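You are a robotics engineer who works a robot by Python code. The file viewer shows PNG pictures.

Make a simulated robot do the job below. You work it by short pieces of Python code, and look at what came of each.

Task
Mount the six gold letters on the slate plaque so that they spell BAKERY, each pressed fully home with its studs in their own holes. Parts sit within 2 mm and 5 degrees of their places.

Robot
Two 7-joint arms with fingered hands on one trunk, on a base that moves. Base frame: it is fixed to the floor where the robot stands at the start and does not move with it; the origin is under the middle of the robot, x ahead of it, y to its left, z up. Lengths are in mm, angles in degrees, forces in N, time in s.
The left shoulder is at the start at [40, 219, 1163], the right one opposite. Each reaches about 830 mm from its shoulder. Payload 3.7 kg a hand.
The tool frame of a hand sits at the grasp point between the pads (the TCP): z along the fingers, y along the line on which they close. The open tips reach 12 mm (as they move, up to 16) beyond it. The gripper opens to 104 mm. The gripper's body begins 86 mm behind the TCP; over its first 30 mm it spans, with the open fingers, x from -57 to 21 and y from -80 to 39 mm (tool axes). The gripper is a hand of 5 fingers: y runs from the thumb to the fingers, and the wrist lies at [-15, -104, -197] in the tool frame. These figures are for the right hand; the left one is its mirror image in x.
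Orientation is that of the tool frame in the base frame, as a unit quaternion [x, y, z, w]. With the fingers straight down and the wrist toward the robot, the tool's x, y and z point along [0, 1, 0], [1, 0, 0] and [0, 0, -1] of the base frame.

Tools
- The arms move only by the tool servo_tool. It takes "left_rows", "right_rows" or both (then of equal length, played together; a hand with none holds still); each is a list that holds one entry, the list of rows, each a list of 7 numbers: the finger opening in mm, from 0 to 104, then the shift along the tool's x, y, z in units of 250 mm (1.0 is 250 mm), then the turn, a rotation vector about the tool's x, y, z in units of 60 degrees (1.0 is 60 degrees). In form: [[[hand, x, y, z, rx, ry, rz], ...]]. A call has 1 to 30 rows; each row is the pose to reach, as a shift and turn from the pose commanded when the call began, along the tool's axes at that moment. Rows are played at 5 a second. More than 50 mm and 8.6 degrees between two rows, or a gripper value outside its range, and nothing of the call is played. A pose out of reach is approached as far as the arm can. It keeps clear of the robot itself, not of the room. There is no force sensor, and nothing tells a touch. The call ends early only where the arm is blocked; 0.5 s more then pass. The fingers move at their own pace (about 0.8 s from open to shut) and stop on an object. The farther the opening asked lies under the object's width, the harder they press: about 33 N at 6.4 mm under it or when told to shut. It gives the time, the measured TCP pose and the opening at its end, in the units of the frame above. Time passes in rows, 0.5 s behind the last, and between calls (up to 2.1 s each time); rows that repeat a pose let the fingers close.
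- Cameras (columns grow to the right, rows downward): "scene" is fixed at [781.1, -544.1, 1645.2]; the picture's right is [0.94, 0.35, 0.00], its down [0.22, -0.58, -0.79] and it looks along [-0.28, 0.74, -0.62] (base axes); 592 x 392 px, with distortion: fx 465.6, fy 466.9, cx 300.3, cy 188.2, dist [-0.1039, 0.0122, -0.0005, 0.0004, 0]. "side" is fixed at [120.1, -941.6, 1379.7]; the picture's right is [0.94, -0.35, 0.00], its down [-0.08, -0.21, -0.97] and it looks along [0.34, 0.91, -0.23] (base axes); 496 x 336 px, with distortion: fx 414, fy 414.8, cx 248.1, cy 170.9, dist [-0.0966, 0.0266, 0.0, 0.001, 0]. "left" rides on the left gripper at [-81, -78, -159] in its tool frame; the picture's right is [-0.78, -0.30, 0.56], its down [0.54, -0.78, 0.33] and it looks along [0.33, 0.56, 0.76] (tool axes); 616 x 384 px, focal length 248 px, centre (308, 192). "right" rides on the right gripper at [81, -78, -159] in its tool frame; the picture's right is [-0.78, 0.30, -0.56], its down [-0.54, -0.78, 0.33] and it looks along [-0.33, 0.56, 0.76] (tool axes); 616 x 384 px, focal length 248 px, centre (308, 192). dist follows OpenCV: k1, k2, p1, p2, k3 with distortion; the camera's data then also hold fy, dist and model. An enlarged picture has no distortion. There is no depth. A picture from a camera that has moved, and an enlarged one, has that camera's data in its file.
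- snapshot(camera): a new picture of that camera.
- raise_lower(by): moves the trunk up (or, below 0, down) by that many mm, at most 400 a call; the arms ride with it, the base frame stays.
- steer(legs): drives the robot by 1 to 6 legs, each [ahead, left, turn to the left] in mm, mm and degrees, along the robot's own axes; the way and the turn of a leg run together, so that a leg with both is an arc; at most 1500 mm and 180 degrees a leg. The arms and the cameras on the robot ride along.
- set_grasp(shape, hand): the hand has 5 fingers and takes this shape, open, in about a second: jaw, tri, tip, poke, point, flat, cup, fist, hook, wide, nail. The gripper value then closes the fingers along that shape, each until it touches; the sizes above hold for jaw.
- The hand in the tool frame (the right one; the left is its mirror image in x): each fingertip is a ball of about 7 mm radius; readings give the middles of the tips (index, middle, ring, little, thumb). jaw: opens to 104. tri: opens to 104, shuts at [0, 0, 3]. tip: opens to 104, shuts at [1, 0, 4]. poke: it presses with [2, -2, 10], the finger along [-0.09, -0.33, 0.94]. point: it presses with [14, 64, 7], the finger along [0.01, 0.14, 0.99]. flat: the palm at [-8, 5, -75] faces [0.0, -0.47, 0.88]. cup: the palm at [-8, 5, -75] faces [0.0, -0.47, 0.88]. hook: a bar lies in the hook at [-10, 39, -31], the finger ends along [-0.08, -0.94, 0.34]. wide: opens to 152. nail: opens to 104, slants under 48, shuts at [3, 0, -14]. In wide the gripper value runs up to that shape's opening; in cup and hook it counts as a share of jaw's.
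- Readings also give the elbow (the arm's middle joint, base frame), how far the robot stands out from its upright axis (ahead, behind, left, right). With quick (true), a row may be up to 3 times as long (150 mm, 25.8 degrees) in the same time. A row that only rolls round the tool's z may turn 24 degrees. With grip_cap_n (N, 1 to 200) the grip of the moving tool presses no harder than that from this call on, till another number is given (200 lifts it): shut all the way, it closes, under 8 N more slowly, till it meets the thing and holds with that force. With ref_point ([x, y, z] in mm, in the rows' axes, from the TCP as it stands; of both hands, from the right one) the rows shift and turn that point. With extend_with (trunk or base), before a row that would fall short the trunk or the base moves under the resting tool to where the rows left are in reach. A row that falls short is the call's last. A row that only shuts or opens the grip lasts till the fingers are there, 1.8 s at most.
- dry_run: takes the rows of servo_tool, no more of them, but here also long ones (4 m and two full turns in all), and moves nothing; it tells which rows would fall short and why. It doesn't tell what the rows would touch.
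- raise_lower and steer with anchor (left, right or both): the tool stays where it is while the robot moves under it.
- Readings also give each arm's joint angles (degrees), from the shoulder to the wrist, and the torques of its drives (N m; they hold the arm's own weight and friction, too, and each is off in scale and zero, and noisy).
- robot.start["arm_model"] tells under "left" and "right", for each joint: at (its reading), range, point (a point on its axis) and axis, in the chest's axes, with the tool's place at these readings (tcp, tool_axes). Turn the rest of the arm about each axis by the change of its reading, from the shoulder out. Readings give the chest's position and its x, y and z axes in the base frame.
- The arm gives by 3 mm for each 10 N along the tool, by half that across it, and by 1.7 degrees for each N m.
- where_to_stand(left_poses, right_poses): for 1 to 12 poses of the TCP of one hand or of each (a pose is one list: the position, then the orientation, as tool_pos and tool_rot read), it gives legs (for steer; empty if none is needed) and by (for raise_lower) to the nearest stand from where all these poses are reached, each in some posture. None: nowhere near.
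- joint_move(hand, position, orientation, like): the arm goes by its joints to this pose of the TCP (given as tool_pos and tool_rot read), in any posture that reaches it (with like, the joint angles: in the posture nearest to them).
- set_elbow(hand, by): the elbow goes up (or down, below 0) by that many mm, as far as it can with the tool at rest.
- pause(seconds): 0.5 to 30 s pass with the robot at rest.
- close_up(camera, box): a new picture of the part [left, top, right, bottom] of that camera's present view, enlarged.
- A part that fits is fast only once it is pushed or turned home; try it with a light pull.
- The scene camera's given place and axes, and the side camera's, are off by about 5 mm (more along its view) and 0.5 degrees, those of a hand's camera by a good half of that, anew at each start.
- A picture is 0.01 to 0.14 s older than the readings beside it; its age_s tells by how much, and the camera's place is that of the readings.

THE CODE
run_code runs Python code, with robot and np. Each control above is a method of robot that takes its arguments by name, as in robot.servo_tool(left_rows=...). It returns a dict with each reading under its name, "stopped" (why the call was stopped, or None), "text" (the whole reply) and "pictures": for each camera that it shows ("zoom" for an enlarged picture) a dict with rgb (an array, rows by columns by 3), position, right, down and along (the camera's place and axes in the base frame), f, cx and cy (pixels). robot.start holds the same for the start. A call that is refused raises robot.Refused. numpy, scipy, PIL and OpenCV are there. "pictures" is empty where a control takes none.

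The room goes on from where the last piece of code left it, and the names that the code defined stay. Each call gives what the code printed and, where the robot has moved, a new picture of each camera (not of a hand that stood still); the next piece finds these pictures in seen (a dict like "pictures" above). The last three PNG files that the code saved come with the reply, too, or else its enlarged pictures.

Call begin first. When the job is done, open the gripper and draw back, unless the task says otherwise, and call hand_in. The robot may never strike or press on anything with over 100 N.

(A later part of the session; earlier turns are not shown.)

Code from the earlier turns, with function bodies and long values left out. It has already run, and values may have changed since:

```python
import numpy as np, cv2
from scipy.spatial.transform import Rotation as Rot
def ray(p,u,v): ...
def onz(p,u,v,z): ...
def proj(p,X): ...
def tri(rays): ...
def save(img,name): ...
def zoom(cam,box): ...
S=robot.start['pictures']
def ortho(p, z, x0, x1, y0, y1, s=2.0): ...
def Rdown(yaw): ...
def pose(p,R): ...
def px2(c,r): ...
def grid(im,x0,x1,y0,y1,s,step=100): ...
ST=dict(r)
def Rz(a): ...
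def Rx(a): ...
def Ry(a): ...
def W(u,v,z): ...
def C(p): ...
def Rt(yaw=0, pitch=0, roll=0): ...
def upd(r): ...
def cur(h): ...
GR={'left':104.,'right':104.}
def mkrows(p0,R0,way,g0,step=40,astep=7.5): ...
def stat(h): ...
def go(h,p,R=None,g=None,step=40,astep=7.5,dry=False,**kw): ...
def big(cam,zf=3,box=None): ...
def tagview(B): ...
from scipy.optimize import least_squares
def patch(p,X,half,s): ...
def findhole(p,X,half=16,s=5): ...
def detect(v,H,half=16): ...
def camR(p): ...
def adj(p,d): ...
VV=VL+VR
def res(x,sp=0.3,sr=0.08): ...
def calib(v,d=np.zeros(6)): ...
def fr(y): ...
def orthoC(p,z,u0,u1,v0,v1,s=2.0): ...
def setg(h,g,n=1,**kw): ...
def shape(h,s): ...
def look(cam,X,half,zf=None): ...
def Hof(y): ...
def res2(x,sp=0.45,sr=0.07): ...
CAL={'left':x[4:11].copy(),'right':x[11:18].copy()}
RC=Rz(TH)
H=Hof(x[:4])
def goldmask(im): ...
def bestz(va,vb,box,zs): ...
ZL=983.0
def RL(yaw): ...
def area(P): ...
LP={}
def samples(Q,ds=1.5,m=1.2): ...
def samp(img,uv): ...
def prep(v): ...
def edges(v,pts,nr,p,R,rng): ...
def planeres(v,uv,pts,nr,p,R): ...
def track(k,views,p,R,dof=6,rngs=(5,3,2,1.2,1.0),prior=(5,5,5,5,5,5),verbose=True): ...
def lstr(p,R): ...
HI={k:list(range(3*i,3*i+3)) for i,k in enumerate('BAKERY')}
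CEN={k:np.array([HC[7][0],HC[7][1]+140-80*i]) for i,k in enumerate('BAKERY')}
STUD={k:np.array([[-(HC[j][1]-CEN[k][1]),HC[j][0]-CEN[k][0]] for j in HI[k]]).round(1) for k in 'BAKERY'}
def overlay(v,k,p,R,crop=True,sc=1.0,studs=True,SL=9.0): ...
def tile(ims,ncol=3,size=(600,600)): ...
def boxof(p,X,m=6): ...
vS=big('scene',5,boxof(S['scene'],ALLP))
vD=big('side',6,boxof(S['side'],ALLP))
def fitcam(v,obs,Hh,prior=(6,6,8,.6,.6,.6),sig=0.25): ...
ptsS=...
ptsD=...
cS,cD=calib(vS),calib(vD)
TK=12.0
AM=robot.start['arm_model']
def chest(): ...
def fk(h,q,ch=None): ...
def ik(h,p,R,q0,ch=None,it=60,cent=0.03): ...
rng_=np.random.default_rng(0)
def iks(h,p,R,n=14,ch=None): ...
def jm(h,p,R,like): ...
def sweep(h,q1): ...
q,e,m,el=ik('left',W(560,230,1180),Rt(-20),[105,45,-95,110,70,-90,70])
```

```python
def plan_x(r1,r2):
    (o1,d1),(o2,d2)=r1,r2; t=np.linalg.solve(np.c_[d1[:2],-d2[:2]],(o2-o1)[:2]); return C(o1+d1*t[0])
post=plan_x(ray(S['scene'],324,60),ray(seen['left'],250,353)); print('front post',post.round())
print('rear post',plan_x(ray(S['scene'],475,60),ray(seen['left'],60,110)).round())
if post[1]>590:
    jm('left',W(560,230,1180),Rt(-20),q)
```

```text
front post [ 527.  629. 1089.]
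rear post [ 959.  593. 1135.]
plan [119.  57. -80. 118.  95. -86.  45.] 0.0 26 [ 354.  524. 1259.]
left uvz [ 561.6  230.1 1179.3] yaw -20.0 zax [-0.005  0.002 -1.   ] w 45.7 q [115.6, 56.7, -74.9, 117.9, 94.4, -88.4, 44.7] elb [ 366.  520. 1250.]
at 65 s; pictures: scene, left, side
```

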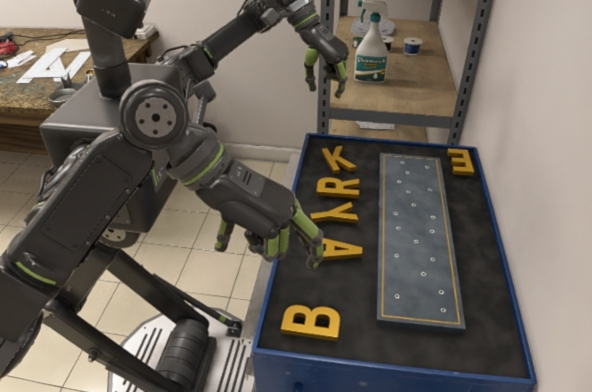

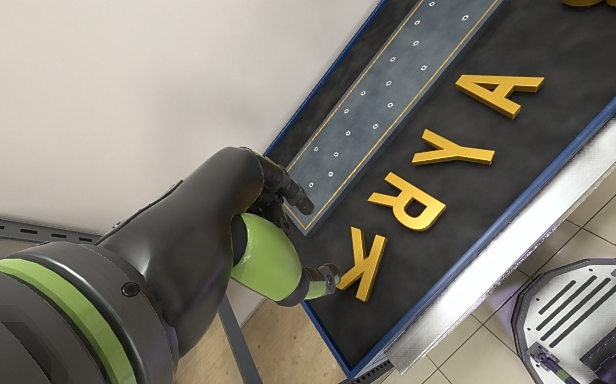

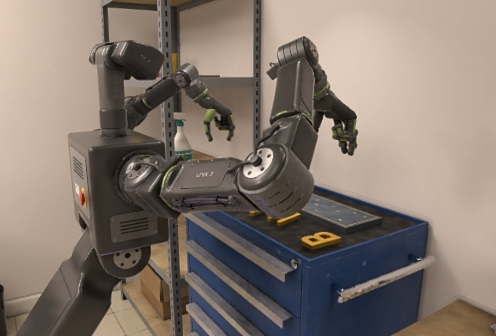

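```python
TC={}
for h in('left','right'):
    vs=[calib(v) for v in VV if v['cam']==h]
    TC[h]=(np.mean([v['tR'].T@(v['position']-v['tp']) for v in vs],0),Rot.from_matrix([v['tR'].T@camR(v) for v in vs]).mean().as_matrix())
    print(h,TC[h][0].round(2),np.std([v['tR'].T@(v['position']-v['tp']) for v in vs],0).round(2))
def tool_of(v):
    t,Rc=TC[v['cam']]; R=camR(v)@Rc.T; return v['position']-R@t,R
def campred(h,p=None,R=None):
    if p is None: p,R=cur(h)
    t,Rc=TC[h]; M=R@Rc
    return dict(position=p+R@t,right=M[:,0],down=M[:,1],along=M[:,2],f=248.,cx=307.5,cy=191.5,cam=h)
def locate(v,verbose=True):
    o=detect(v,H,7)
    if len(o)>=2:
        d,e=fitcam(v,o,H,prior=(.6,.6,.8,.07,.07,.07),sig=0.12); q=adj(v,d)
        if verbose: print(v['cam'],'holes',list(o),'d',d.round(2),'rms %.2f'%e)
        return q
    if verbose: print(v['cam'],'no holes')
    return v
def pstr(p,R):
    Rc=RC.T@R; return 'uvz %s yaw %.2f ztilt %s'%(C(p).round(2),np.degrees(np.arctan2(Rc[1,1],Rc[0,1])),np.degrees(Rc[:2,2]).round(2))
def go(h,p,R=None,g=None,step=40,astep=7.5,dry=False,hold=2,frm=None,quiet=False,**kw):
    p0,R0=frm or cur(h)
    way=p if isinstance(p,list) else [(np.array(p,float),R0 if R is None else R,g)]
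    rows=mkrows(p0,R0,way,GR[h],step,astep)
    if dry:
        r=robot.dry_run(**{h+'_rows':[rows[:30]]}); print(r['text'].split('\n')[0]); return r
    assert len(rows)<=30,len(rows)
    rows=(rows+[rows[-1]]*hold)[:30]
    r=upd(robot.servo_tool(**{h+'_rows':[rows]},**kw)); GR[h]=rows[-1][0]
    if r['stopped']: print('STOPPED',r['stopped'])
    ex=[l for l in r['text'].split('\n') if not l.startswith(('clock','left_','right_','trunk','robot x','stands','chest','at '))]
    if ex: print('TEXT',ex)
    if not quiet: stat(h)
    return r
def grasp_pose(k,xy,phi,depth=6.0,L=None):
    p,R=L or LP[k]; yaw=np.degrees(np.arctan2(*(RC.T@R)[[1,0],1]))
    c=p+R@np.array([xy[0],xy[1],0.]); c[2]=p[2]-depth+3.5
    return c,Rt(yaw+phi)
go('right',W(520,-260,1350),Rt(0))
gp,gR=grasp_pose('A',(0,11.8),0)
go('left',[(gp+[0,0,120],gR,88),(gp+[0,0,45],gR,88)],dry=True)
go('left',[(gp+[0,0,120],gR,88),(gp+[0,0,45],gR,88)]); print('want',pstr(gp+[0,0,45],gR))
```

```text
left [ -81.56  -81.52 -164.38] [0.88 0.82 0.57]
right [  81.94  -77.78 -159.52] [0.7  0.68 1.05]
TEXT ["right joints allow a turn about the tool's z of: [60.0, -30.0]"]
right uvz [ 523.2 -256.9 1350.3] yaw -0.1 zax [ 0.004  0.001 -1.   ] w 98.2 q [143.9, 55.7, -82.0, 90.5, -79.7, 111.3, -142.8] elb [ 300. -421. 1323.]
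every row is in reach
TEXT ["left joints allow a turn about the tool's z of: [150.0, -70.0]"]
left uvz [ 630.4  -50.1 1025.6] yaw 1.4 zax [ 0.006 -0.001 -1.   ] w 86.4 q [106.1, 1.2, -96.2, 91.5, 68.5, -85.5, 94.1] elb [ 500.  254. 1250.]
want uvz [ 631.13  -50.1  1025.05] yaw 1.81 ztilt [0. 0.]
at 70 s; pictures: scene, right, left, side
```

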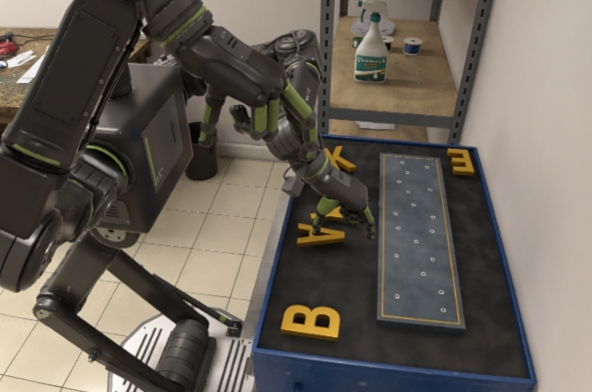

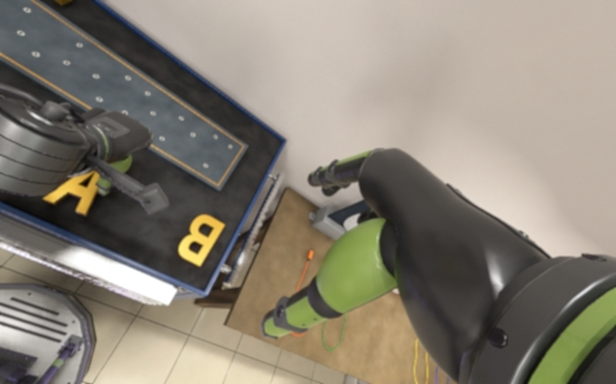

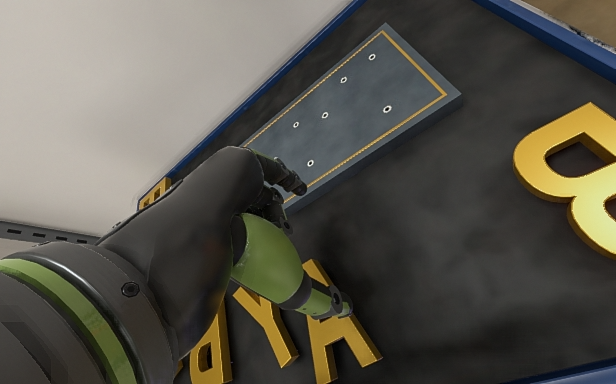

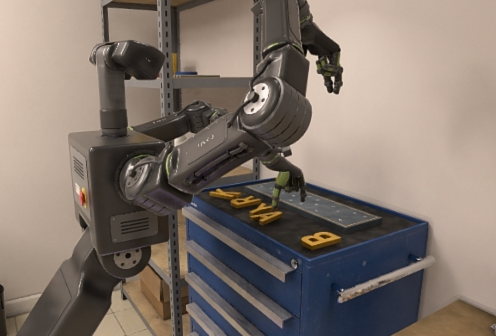

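```python
v1=calib(big('scene',4,[275,135,400,345])); v2=calib(big('side',5,[195,150,345,255]))
def drawall(v,keys='BAKERY'):
    q=dict(v)
    for k in keys: q['rgb']=overlay(q,k,*LP[k],crop=False,studs=False)
    return q['rgb']
save(drawall(v1),'a.png'); save(drawall(v2),'b.png')
print(ST['left_fingertips'],ST['left_joint torques'],ST['chest position'],ST['robot x, y, heading'])
```

```text
[[0.0, 50.8, 4.2], [8.8, -4.2, -46.7], [24.3, -6.9, -54.9], [37.2, -7.6, -61.9], [-0.2, -51.5, 2.8]] [22.19, 2.8, 5.61, -0.17, -0.51, 0.07, -0.03] [138.3, 79.2, 1161.9] [137.7, 80.1, 12.2]
at 70 s; pictures: a.png, b.png
```

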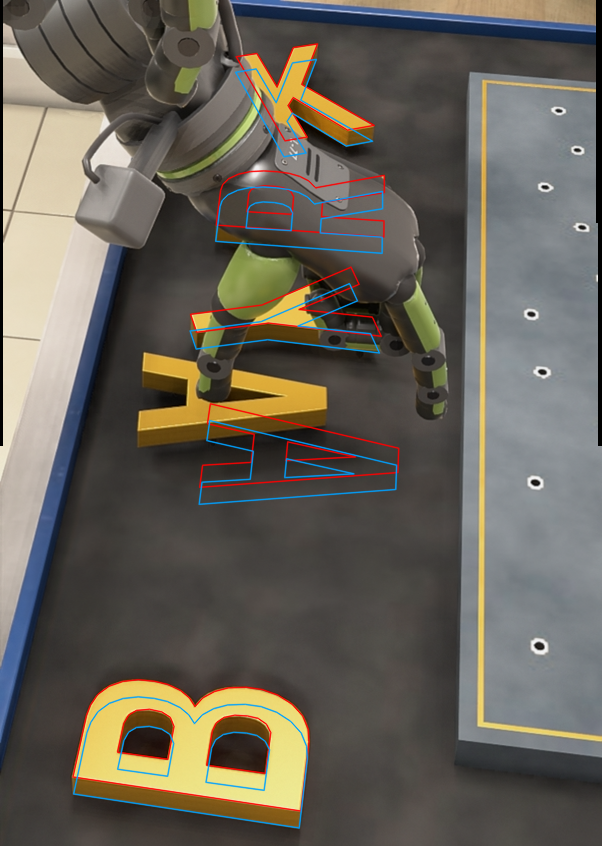

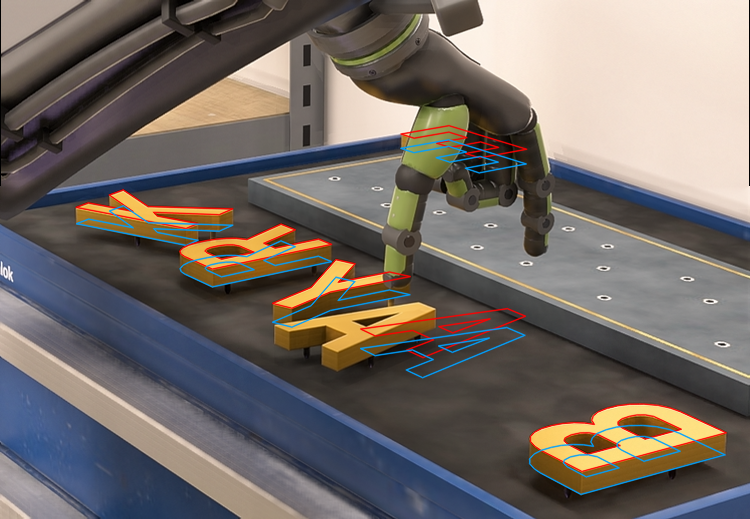

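```python
go('left',W(600,30,1080),Rt(0))
def view(cam,X,zf,m=8,loc=True):
    p=calib(dict(S[cam],cam=cam)) if cam in('scene','side') else campred(cam)
    v=calib(tagview(big(cam,zf,boxof(p,np.atleast_2d(X),m))))
    return locate(v) if (loc and cam in('left','right')) else v
def corners(k,p,R,m=6):
    return np.array([[x,y,z] for x in(-29-m,29+m) for y in(-48-m,48+m) for z in(0,-22)])@R.T+p
pA=W(581,-12,ZL); RA=RL(0)
vl=view('left',np.vstack([corners('A',pA,RA),H[9:15]]),3); vs=view('scene',corners('A',pA,RA),5)
LP['A']=track('A',[vl,vs],pA,RA,dof=3,rngs=(8,6,4,2,1.2,1))
track('A',[vl,vs],*LP['A'],dof=6,rngs=(1.5,1))
save(tile([overlay(vl,'A',*LP['A'],SL=10),overlay(vs,'A',*LP['A'],SL=10)],2),'a.png')
```

```text
TEXT ["left joints allow a turn about the tool's z of: [180.0, -110.0]"]
left uvz [ 599.1   29.5 1079. ] yaw 0.5 zax [-0.007  0.002 -1.   ] w 86.4 q [111.8, 16.4, -91.1, 107.5, 74.7, -89.7, 92.0] elb [ 481.  338. 1277.]
left holes [9, 10, 11, 12, 13, 14] d [ 0.01  1.62 -0.87  0.05 -0.02  0.03] rms 0.07
A n [250, 249] of 250 mad 0.20 d [2.75 0.91 5.13] uvz [581.91 -14.75 983.  ] yaw 5.13 tilt(u,v) [0. 0.]
A n [250, 249] of 250 mad 0.13 d [-0.16  0.08 -0.18 -0.29 -0.38  0.16] uvz [581.98 -14.59 982.82] yaw 5.28 tilt(u,v) [0.25 0.41]
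at 71 s; pictures: scene, left, side, a.png
```

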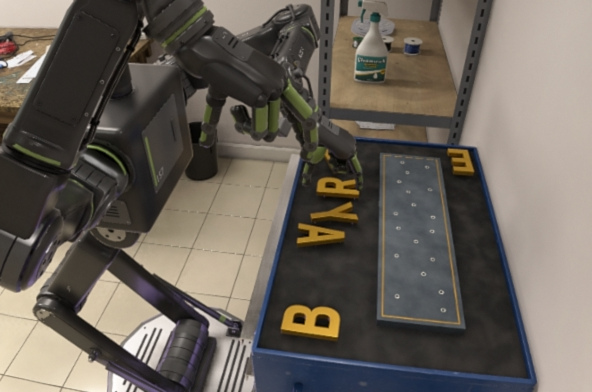

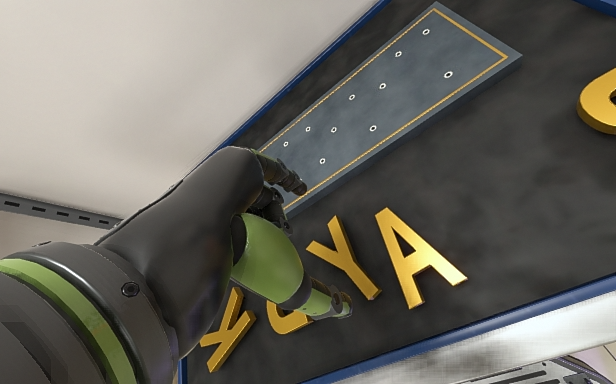

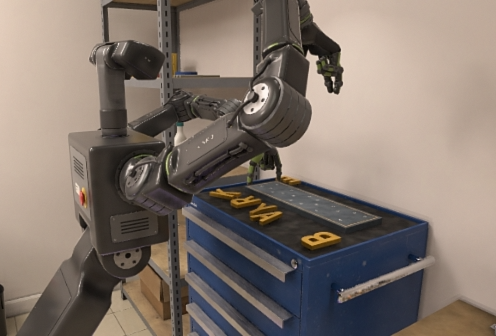

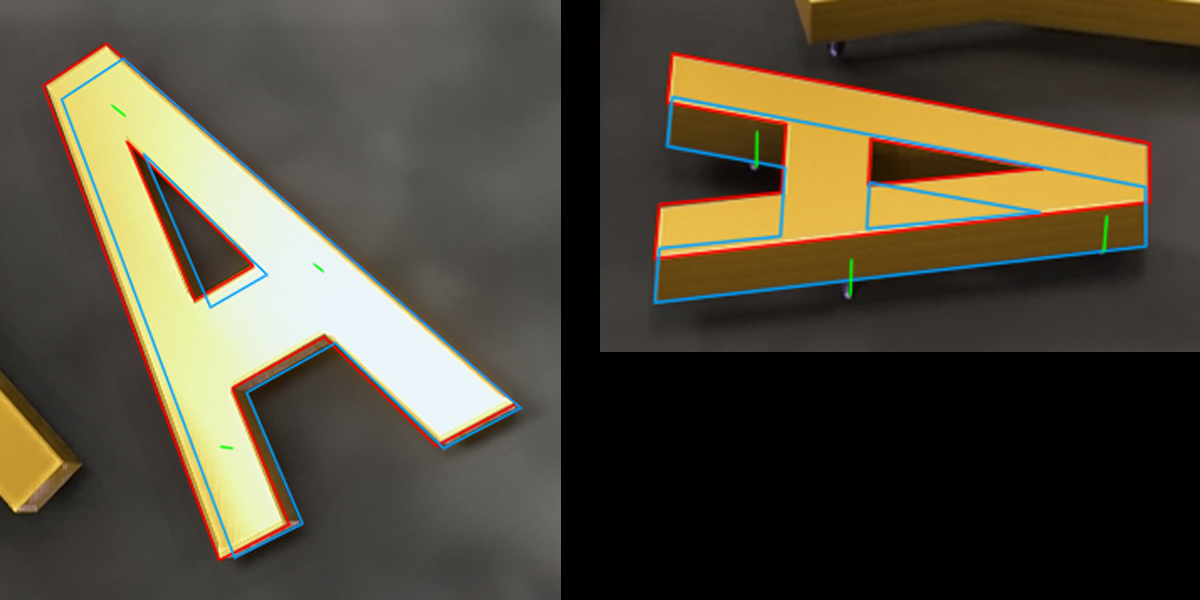

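```python
gp,gR=grasp_pose('A',(0,11.8),0)
go('left',[(gp+[0,0,70],gR,88),(gp+[0,0,25],gR,88)],step=20)
def check(h,k,gp,gR,cams=('scene',),holes=None,dof=3):
    Hs=H if holes is None else H[holes]
    pr=campred(h); uv=proj(pr,Hs); vis=(uv[:,0]>5)&(uv[:,0]<611)&(uv[:,1]>5)&(uv[:,1]<379)&((uv[:,0]>290) if h=='left' else (uv[:,0]<326))
    Hs=Hs[vis]; 
    if len(Hs)>6: Hs=Hs[np.argsort(np.linalg.norm(Hs-cur(h)[0],axis=1))[:6]]
    vl=view(h,np.vstack([corners(k,*LP[k]),Hs]),3); vs=[view(c,corners(k,*LP[k],15),6) for c in cams]
    L=track(k,[vl]+vs,*LP[k],dof=dof,rngs=(3,2,1.2,1))
    tp,tR=tool_of(vl); print('tool(cam)',pstr(tp,tR)); print('want     ',pstr(gp,gR))
    save(tile([overlay(v,k,*L,SL=10) for v in [vl]+vs],1+len(vs)),'a.png')
    return L,(tp,tR),[vl]+vs
L,T,vs_=check('left','A',gp,gR,('scene','side'))
```

```text
TEXT ["left joints allow a turn about the tool's z of: [200.0, -100.0]"]
left uvz [ 595.1  -15.5 1006.9] yaw 5.2 zax [ 0.007  0.001 -1.   ] w 86.4 q [105.9, 6.2, -97.6, 104.3, 67.5, -89.2, 104.7] elb [ 498.  283. 1244.]
left holes [9, 10, 11, 12, 13, 14, 15, 17] d [-0.63  1.06 -0.97  0.05 -0.03  0.01] rms 0.03
A n [218, 225, 248] of 250 mad 0.20 d [ 0.02 -0.12  0.1 ] uvz [581.79 -14.79 983.  ] yaw 5.23 tilt(u,v) [0. 0.]
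tool(cam) uvz [ 593.16  -15.39 1006.13] yaw 5.05 ztilt [ 0.25 -0.03]
want      uvz [593.67 -13.7  980.5 ] yaw 5.13 ztilt [0. 0.]
at 73 s; pictures: scene, left, side, a.png
```

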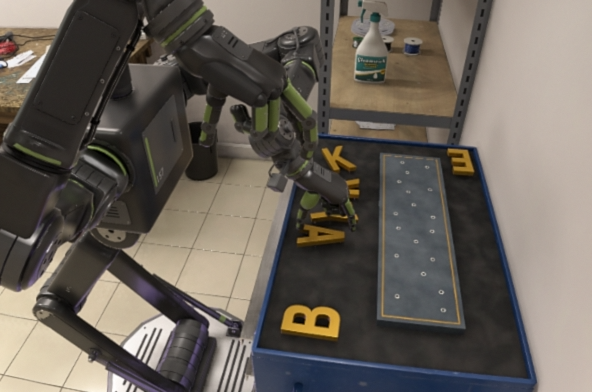

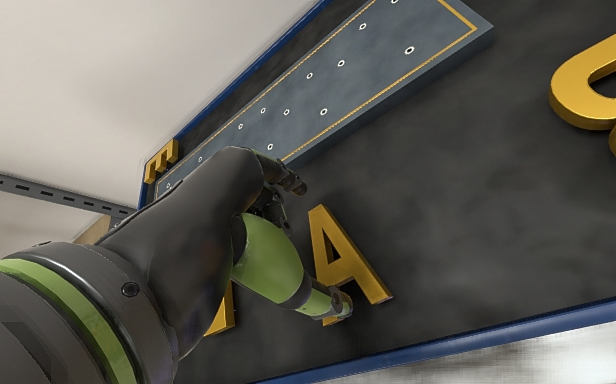

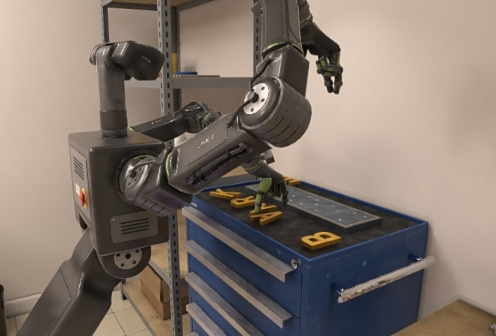

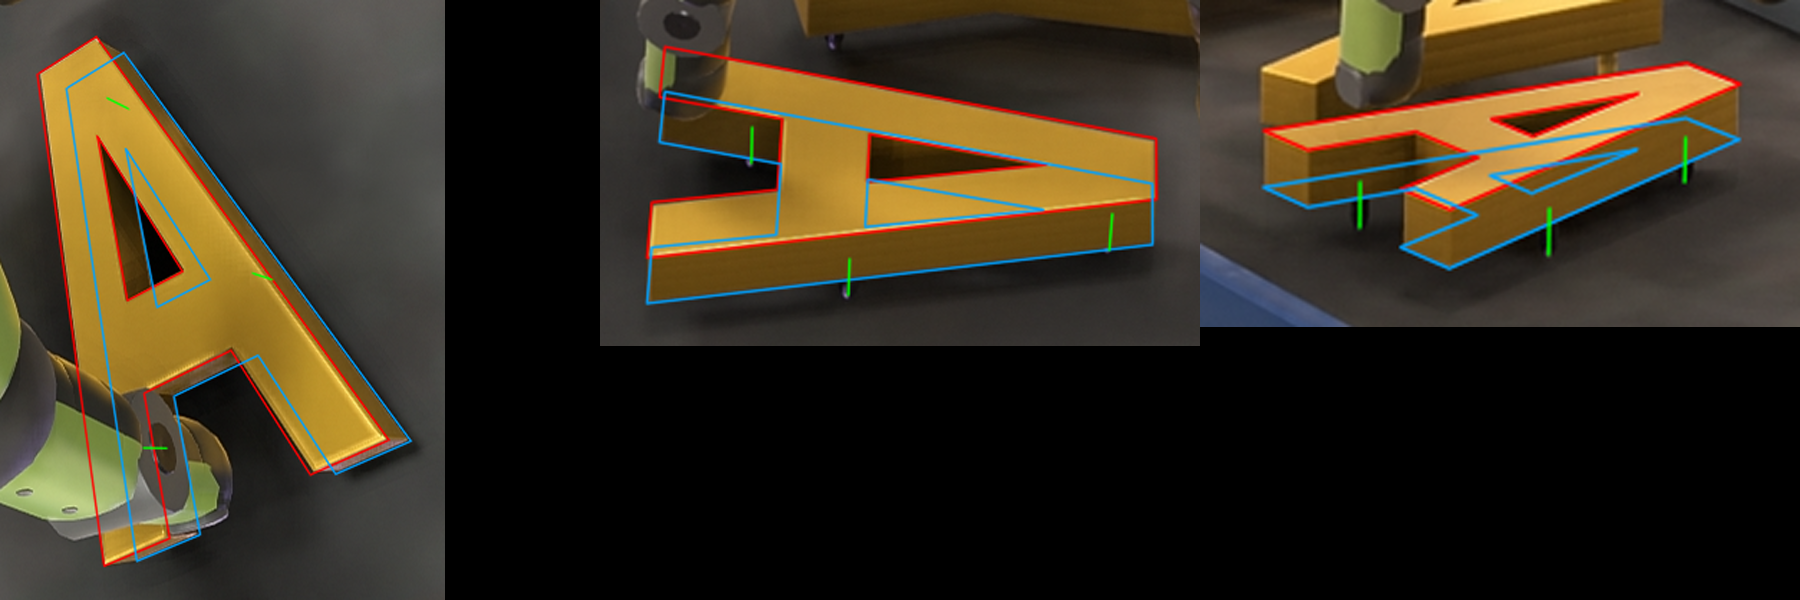

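```python
go('left',[(gp+[0,0,18],gR,88),(gp,gR,88)],frm=T,step=8)
L,T,vs_=check('left','A',gp,gR,('scene','side'))
```

```text
TEXT ["left joints allow a turn about the tool's z of: [230.0, -100.0]"]
left uvz [596.3 -12.3 980.6] yaw 5.2 zax [ 0.007  0.001 -1.   ] w 86.4 q [103.4, 6.4, -99.7, 105.1, 64.4, -88.1, 106.2] elb [ 499.  286. 1233.]
left holes [9, 10, 11, 12, 13] d [ 0.15  1.08  0.19  0.01 -0.08  0.05] rms 0.05
A n [210, 220, 221] of 250 mad 0.19 d [ 0.05 -0.03  0.05] uvz [581.89 -14.8  983.  ] yaw 5.18 tilt(u,v) [0. 0.]
tool(cam) uvz [594.45 -11.96 981.46] yaw 5.07 ztilt [ 0.22 -0.03]
want      uvz [593.67 -13.7  980.5 ] yaw 5.13 ztilt [0. 0.]
at 74 s; pictures: scene, left, side, a.png
```

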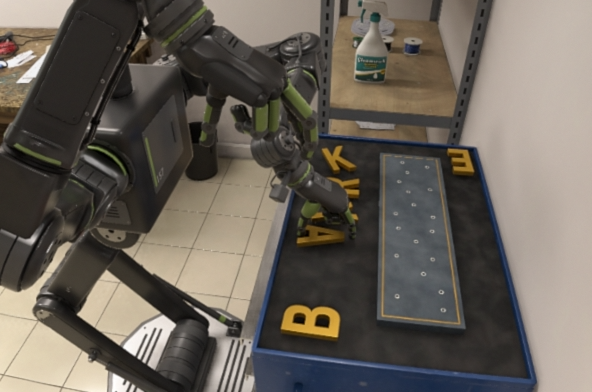

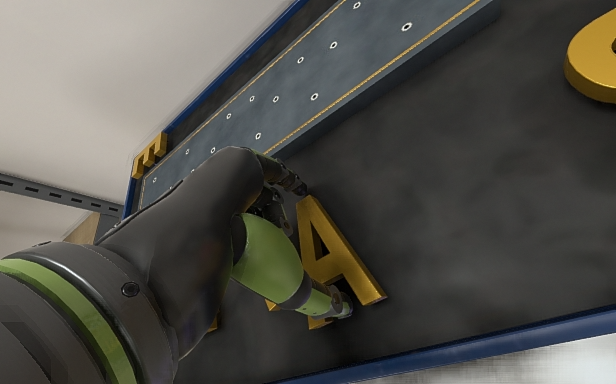

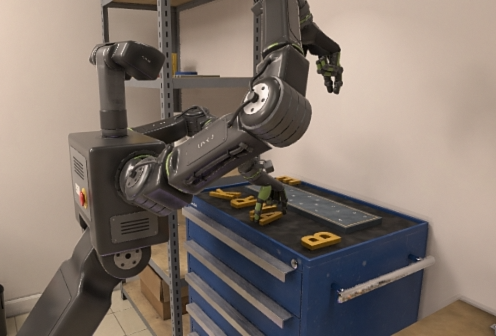

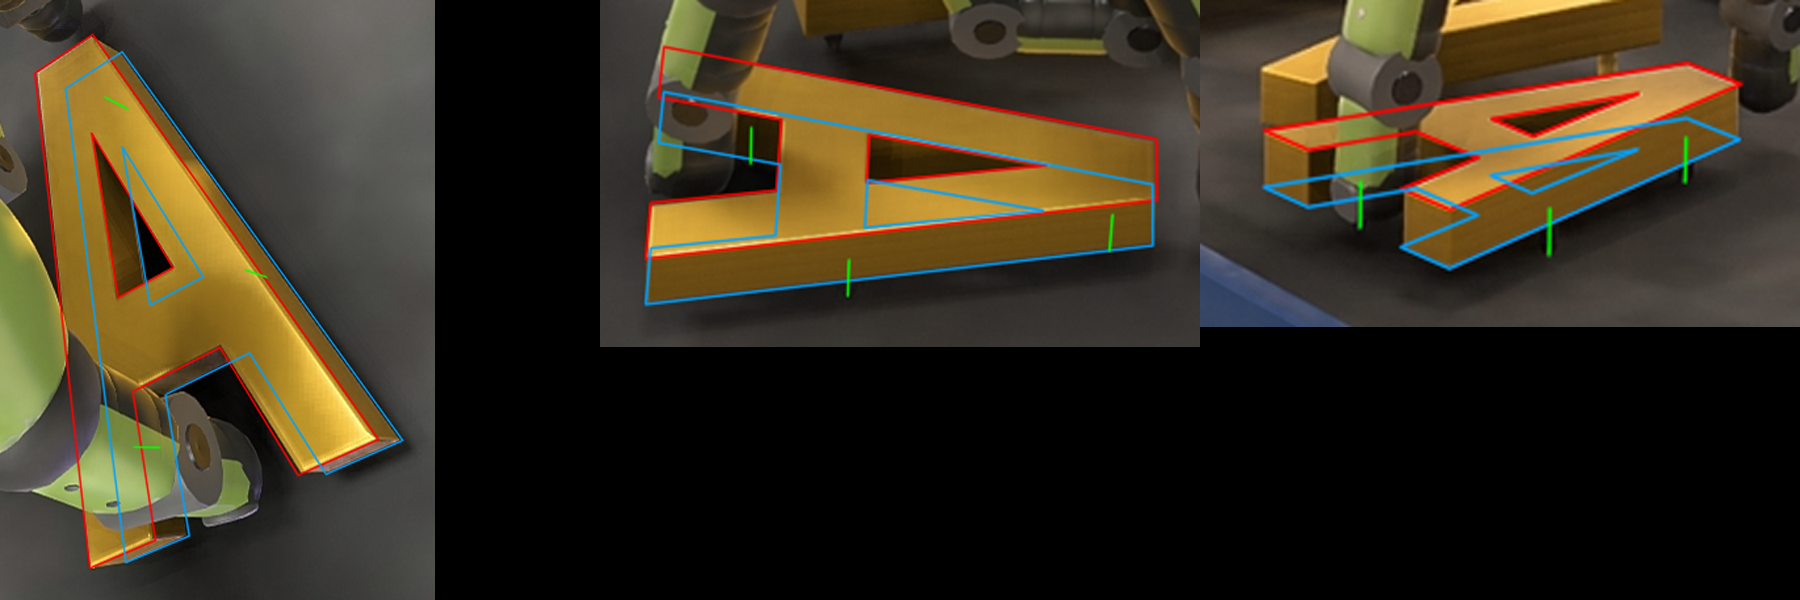

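```python
go('left',gp+0.2*(T[0]-gp),gR,frm=T)
r=setg('left',74,2); r=setg('left',55,3,grip_cap_n=20); print(r['left_width'],r['left_fingertips']); stat('left')
p,R=cur('left'); go('left',p+[0,0,25],R,step=6); print(ST['left_fingertips'])
LP['A']=(LP['A'][0]+[0,0,25],LP['A'][1])
L,T,vs_=check('left','A',gp,gR,('scene','side'),dof=6)
```

```text
TEXT ["left joints allow a turn about the tool's z of: [220.0, -100.0]"]
left uvz [594.2 -14.  980.8] yaw 5.2 zax [-0.007  0.002 -1.   ] w 86.4 q [103.3, 6.3, -99.5, 104.5, 64.9, -88.0, 105.7] elb [ 504.  283. 1233.]
64.9 [[0.6, 37.4, 3.6], [9.2, -4.3, -56.0], [24.2, -7.4, -63.3], [36.6, -8.2, -67.9], [-0.2, -40.9, 3.5]]
left uvz [594.  -14.2 980.6] yaw 5.2 zax [-0.007  0.002 -1.   ] w 64.9 q [103.2, 6.2, -99.5, 104.5, 64.9, -88.0, 105.8] elb [ 503.  281. 1231.]
TEXT ["left joints allow a turn about the tool's z of: [200.0, -100.0]"]
left uvz [ 593.8  -14.  1002.8] yaw 5.2 zax [-0.007  0.002 -1.   ] w 64.9 q [105.3, 6.4, -97.8, 104.0, 67.4, -88.9, 104.4] elb [ 498.  284. 1246.]
[[0.6, 37.4, 3.6], [9.3, -1.9, -58.4], [24.6, -4.9, -65.3], [36.5, -6.0, -71.0], [-0.2, -40.9, 3.5]]
left holes [9, 10, 11, 12, 13, 14, 15, 17] d [-0.36  0.39 -0.36 -0.04 -0.05 -0.07] rms 0.04
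A n [201, 208, 210] of 250 mad 0.13 d [ 0.12 -1.77 -2.81  0.21  0.2   0.12] uvz [ 580.16  -15.03 1005.19] yaw 5.25 tilt(u,v) [-0.19 -0.21]
tool(cam) uvz [ 594.06  -14.58 1003.81] yaw 5.03 ztilt [-0.3  -0.05]
want      uvz [593.67 -13.7  980.5 ] yaw 5.13 ztilt [0. 0.]
at 79 s; pictures: scene, left, side, a.png
```

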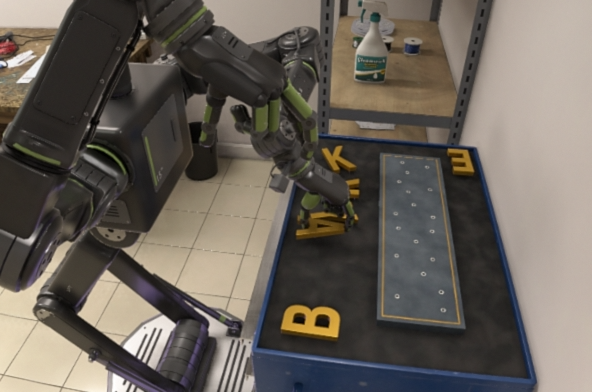

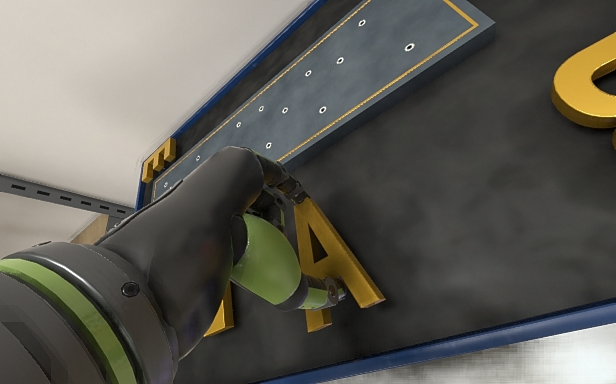

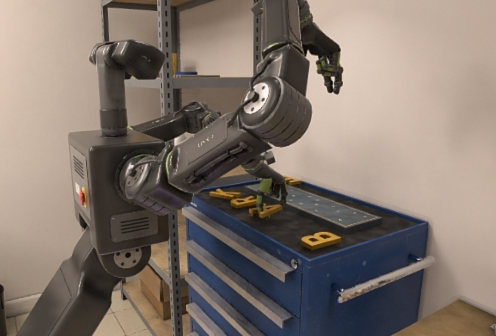

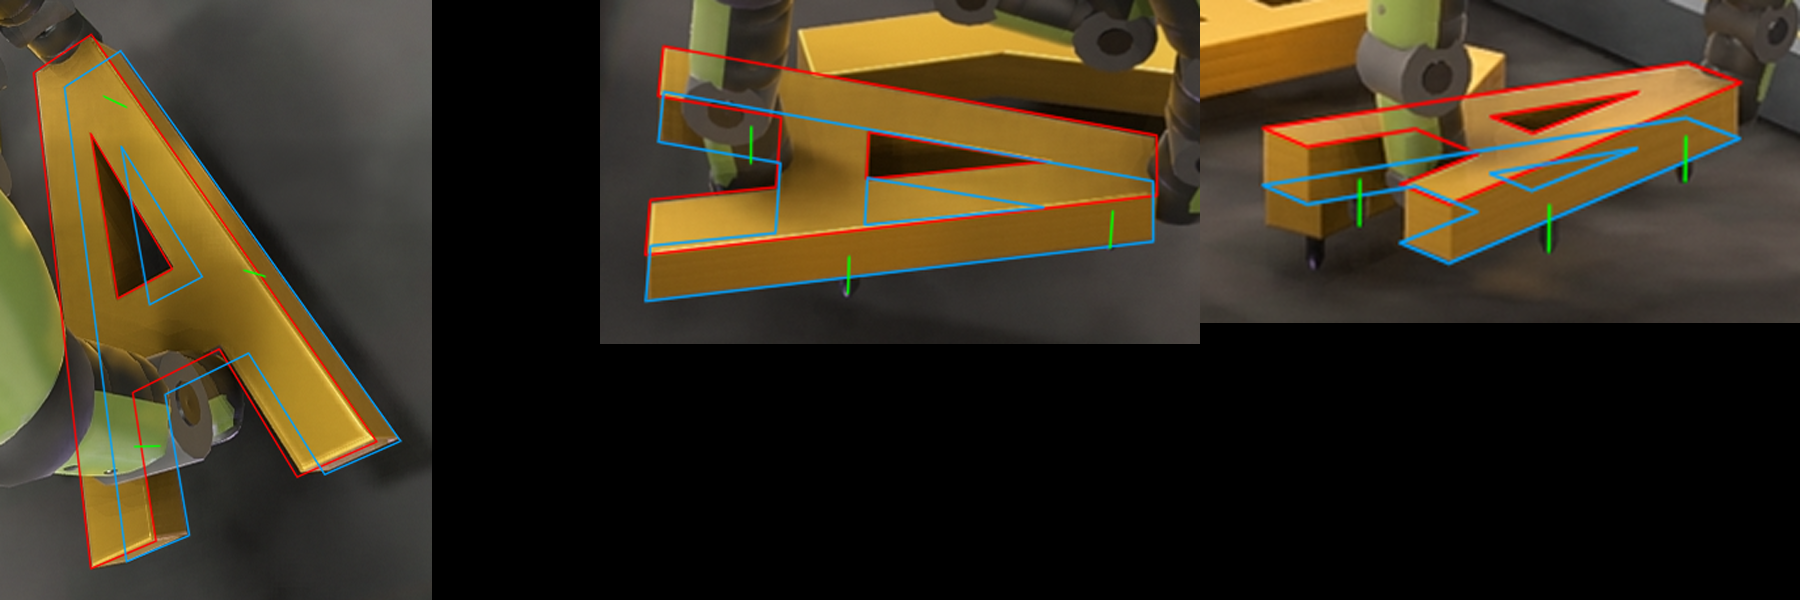

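```python
ZT=980.6
def goal(k,h=0.):   # h: gap between letter's back and slate
    return W(*CEN[k],ZT+TK+h),RL(0)
def inhand(L,T): return T[1].T@(L[0]-T[0]),T[1].T@L[1]
def toolfor(L,IH):
    R=L[1]@IH[1].T; return L[0]-R@IH[0],R
def fromtool(T,IH): return T[0]+T[1]@IH[0],T[1]@IH[1]
def studerr(k,L):
    tips=np.c_[STUD[k],np.full(3,-TK-10)]@L[1].T+L[0]
    e=(tips-H[HI[k]])@RC; e[:,2]=tips[:,2]-ZT; return e
def meas(h,k,cams=('scene','side'),show=True):
    global IH
    LP[k]=fromtool(cur(h),IH)
    pr=campred(h); uv=proj(pr,H); vis=(uv[:,0]>5)&(uv[:,0]<611)&(uv[:,1]>5)&(uv[:,1]<379)&((uv[:,0]>300) if h=='left' else (uv[:,0]<316))
    Hs=H[vis]; Hs=Hs[np.argsort(np.linalg.norm(Hs-cur(h)[0],axis=1))[:9]]
    vl=view(h,np.vstack([corners(k,*LP[k]),Hs]),3); T=tool_of(vl); LP[k]=fromtool(T,IH)
    vs=[view(c,corners(k,*LP[k],8),6) for c in cams]
    L=track(k,[vl]+vs,*LP[k],dof=6,rngs=(2,1.2,1)); LP[k]=L; IH=inhand(L,T)
    print('stud tip errors (u,v,height)',studerr(k,L).round(2).tolist())
    if show: save(tile([overlay(v,k,*L,SL=10) for v in [vl]+vs],1+len(vs)),'a.png')
    return L,T,[vl]+vs
IH=inhand(L,T); print(IH[0])
tp,tR=toolfor(goal('A',15),IH); p,R=cur('left')
go('left',[(p+[0,0,35],R,None),(tp+[0,0,30],tR,None),(tp,tR,None)],step=20)
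L,T,vs_=meas('left','A')
```

```text
[  0.76802425 -13.88668807  -1.30285023]
TEXT ["left joints allow a turn about the tool's z of: [80.0, -80.0]"]
left uvz [ 788.1  166.3 1009.9] yaw -0.2 zax [-0.003 -0.003 -1.   ] w 64.9 q [99.9, 27.1, -97.7, 77.6, 69.3, -66.2, 56.6] elb [ 480.  396. 1213.]
left holes [6, 7, 8, 10] d [ 0.25  1.15 -0.73 -0.03 -0.02  0.05] rms 0.04
A n [201, 206, 157] of 250 mad 0.17 d [ 0.01 -0.33  0.21  0.07  0.16 -0.58] uvz [ 773.84  166.91 1012.22] yaw -0.60 tilt(u,v) [-0.28 -0.25]
stud tip errors (u,v,height) [[0.08, -1.18, 9.82], [0.3, -0.44, 9.57], [-0.07, -0.65, 9.51]]
at 83 s; pictures: scene, left, side, a.png
```

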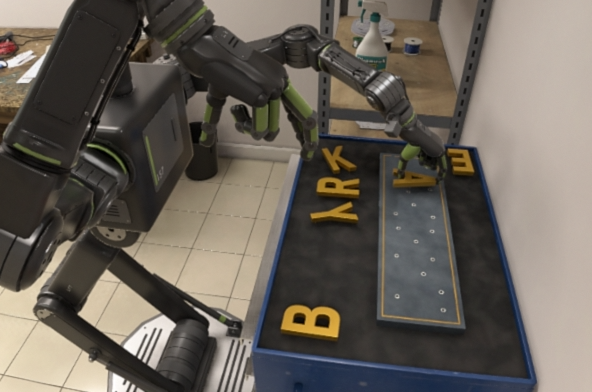

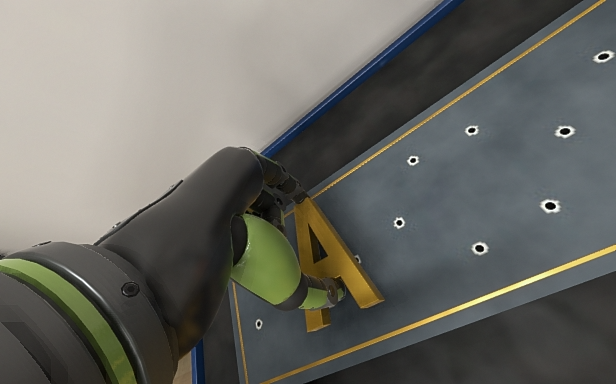

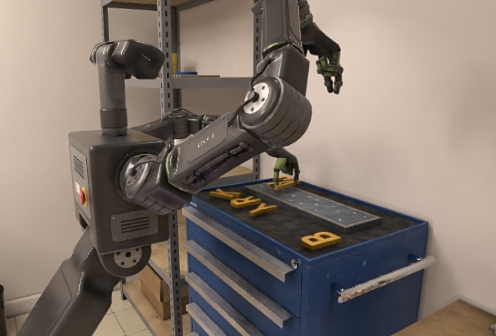

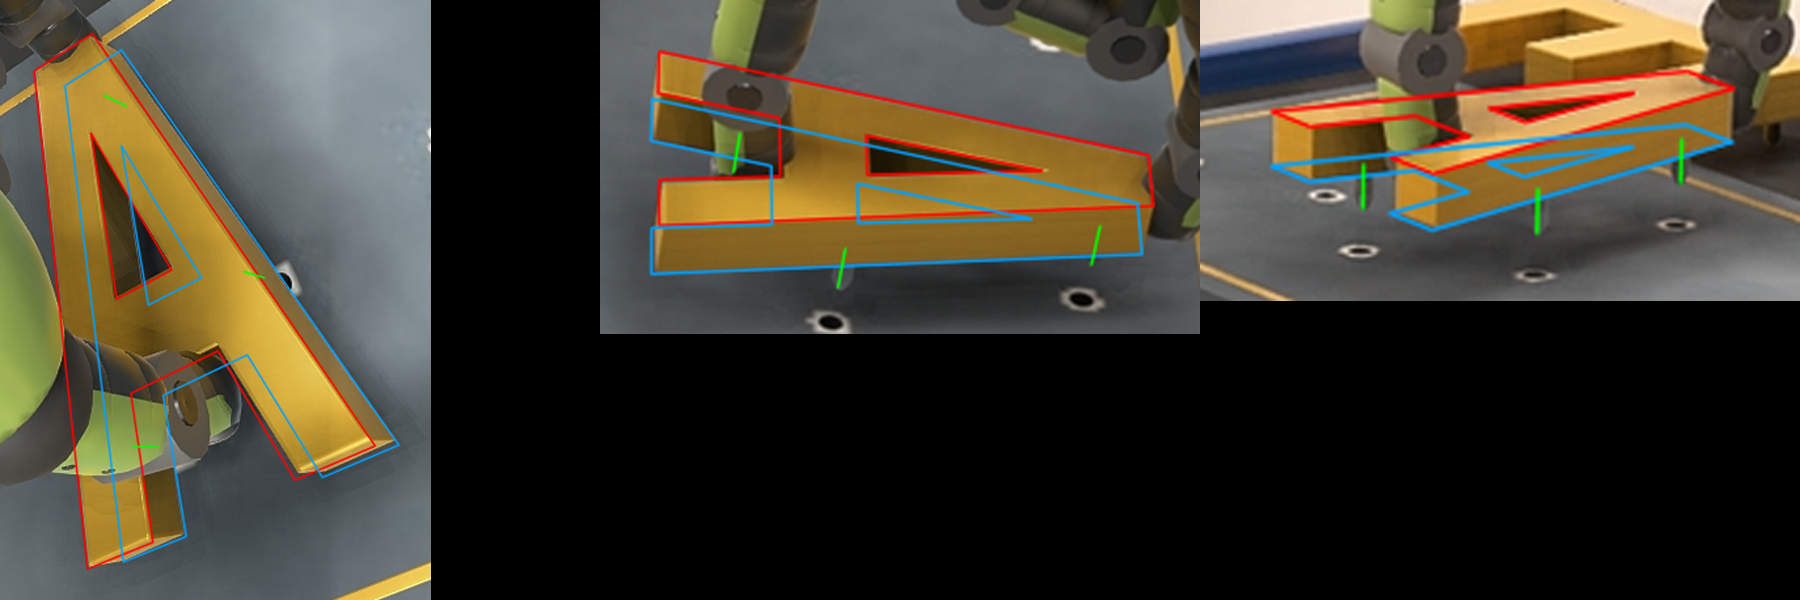

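```python
def studpic(k,L,views,half=9,out=300):
    ims=[]
    for v in views:
        for s,j in zip(STUD[k],HI[k]):
            tip=L[1]@np.array([*s,-TK-10])+L[0]; base=L[1]@np.array([*s,-TK])+L[0]
            c=proj(v,(tip+H[j])/2+[0,0,2])[0]; sc=out/(2*half*v['f']/((tip-v['position'])@v['along']))
            M=np.array([[sc,0,out/2-sc*c[0]],[0,sc,out/2-sc*c[1]]])
            im=cv2.warpAffine(v['rgb'],M,(out,out),flags=cv2.INTER_CUBIC)
            im=(255*(im/255.)**0.7).astype(np.uint8)
            for X,colr in((tip,(0,255,0)),(base,(0,255,0)),(H[j],(255,0,0))):
                q=M@np.r_[proj(v,X)[0],1]; cv2.circle(im,(int(round(q[0])),int(round(q[1]))),2,colr,-1)
            ims.append(im)
    return tile(ims,3*min(2,len(views)),(out,out))
tp,tR=toolfor(goal('A',12),IH)
go('left',tp,tR,frm=T,step=4)
L,T,vs_=meas('left','A'); save(studpic('A',L,vs_[1:]),'b.png')
```

```text
TEXT ["left joints allow a turn about the tool's z of: [80.0, -80.0]"]
left uvz [ 788.5  167.8 1000. ] yaw 0.3 zax [-0.012 -0.01  -1.   ] w 64.9 q [98.9, 27.3, -97.6, 77.5, 68.9, -65.7, 57.2] elb [ 478.  397. 1206.]
left holes [6, 7, 8, 10] d [ 0.74  0.26 -1.33  0.03 -0.01  0.04] rms 0.04
A n [205, 214, 171] of 250 mad 0.14 d [-0.    0.02  0.19 -0.1   0.04  0.16] uvz [ 773.77  167.99 1003.74] yaw 0.04 tilt(u,v) [0.27 0.26]
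stud tip errors (u,v,height) [[-0.19, 0.15, 0.96], [-0.2, 0.1, 1.19], [-0.17, 0.11, 1.26]]
at 84 s; pictures: scene, left, side, a.png, b.png
```

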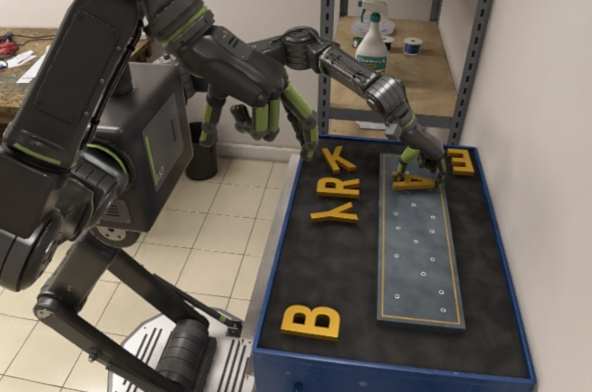

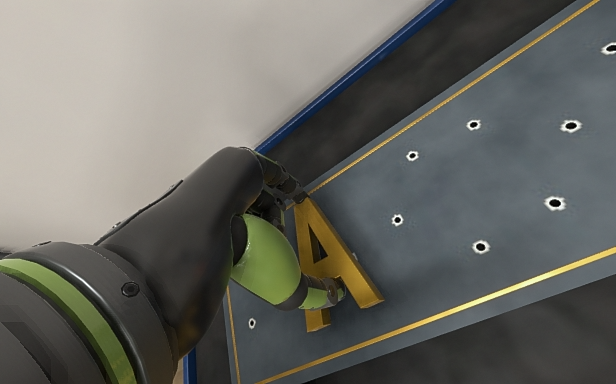

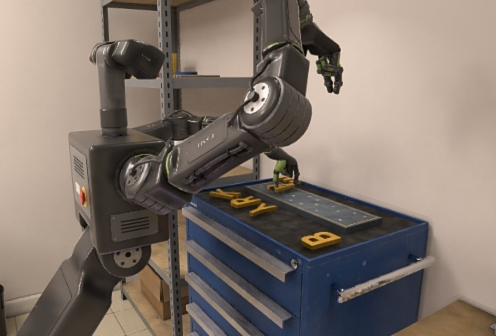

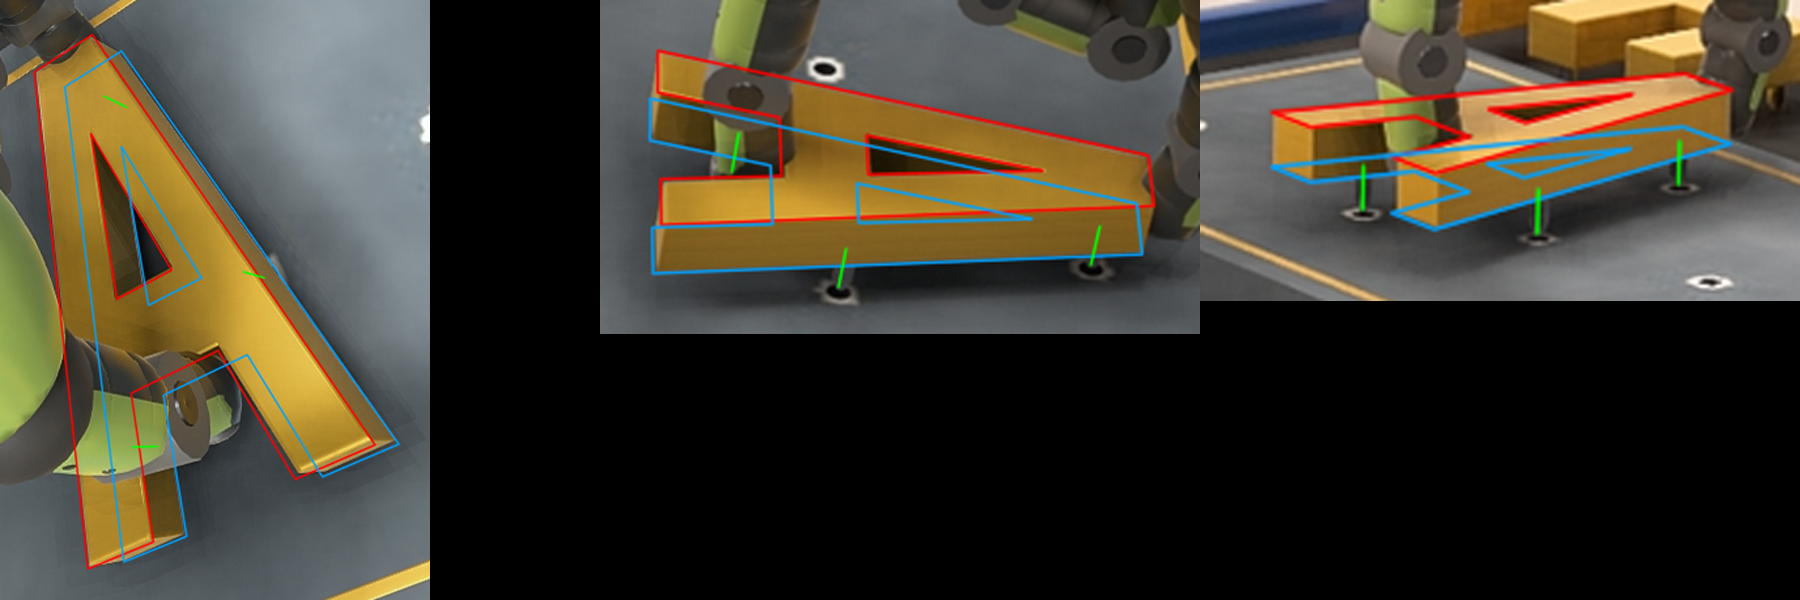

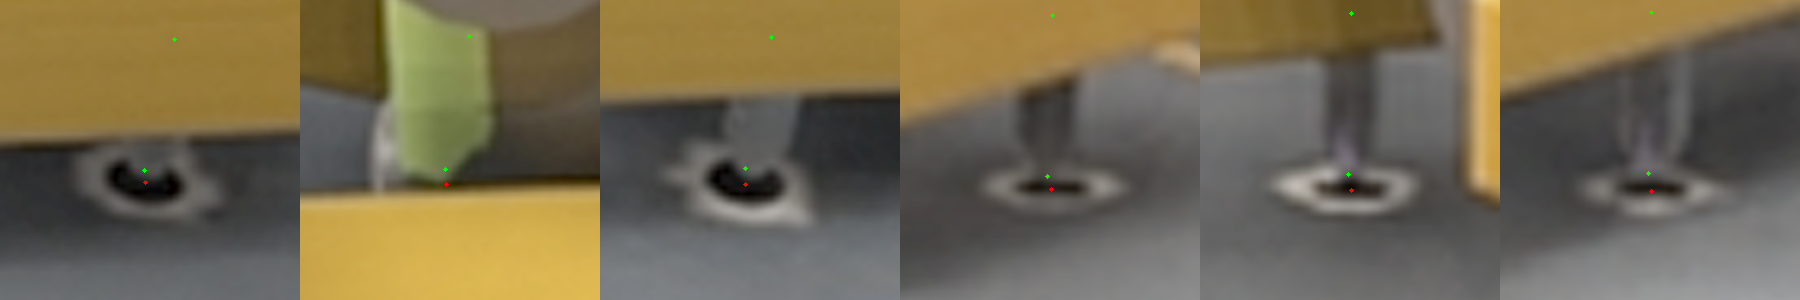

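```python
go('left',T[0]+[0,0,-6],T[1],frm=T,step=1.5)
L,T,vs_=meas('left','A'); save(studpic('A',L,vs_[1:]),'b.png'); print(IH[0],ST['left_joint torques'])
```

```text
TEXT ["left joints allow a turn about the tool's z of: [80.0, -80.0]"]
left uvz [786.9 167.2 994.2] yaw 0.2 zax [-0.012 -0.01  -1.   ] w 65.0 q [98.3, 27.6, -97.8, 78.0, 68.2, -65.2, 57.7] elb [ 480.  399. 1203.]
left holes [6, 7, 8, 10] d [-0.78  1.06 -1.05 -0.08 -0.04 -0.08] rms 0.02
A n [208, 213, 179] of 250 mad 0.14 d [ 0.27  0.06  0.05 -0.1  -1.02 -0.14] uvz [772.98 168.   997.77] yaw -0.14 tilt(u,v) [0.33 1.15]
stud tip errors (u,v,height) [[-1.01, -0.31, -5.06], [-0.96, -0.14, -5.06], [-1.04, -0.18, -4.47]]
[  0.4868479  -14.14735543  -1.74619183] [24.91, 1.79, 5.6, 0.4, -0.35, 0.19, -0.05]
at 85 s; pictures: scene, left, side, a.png, b.png
```

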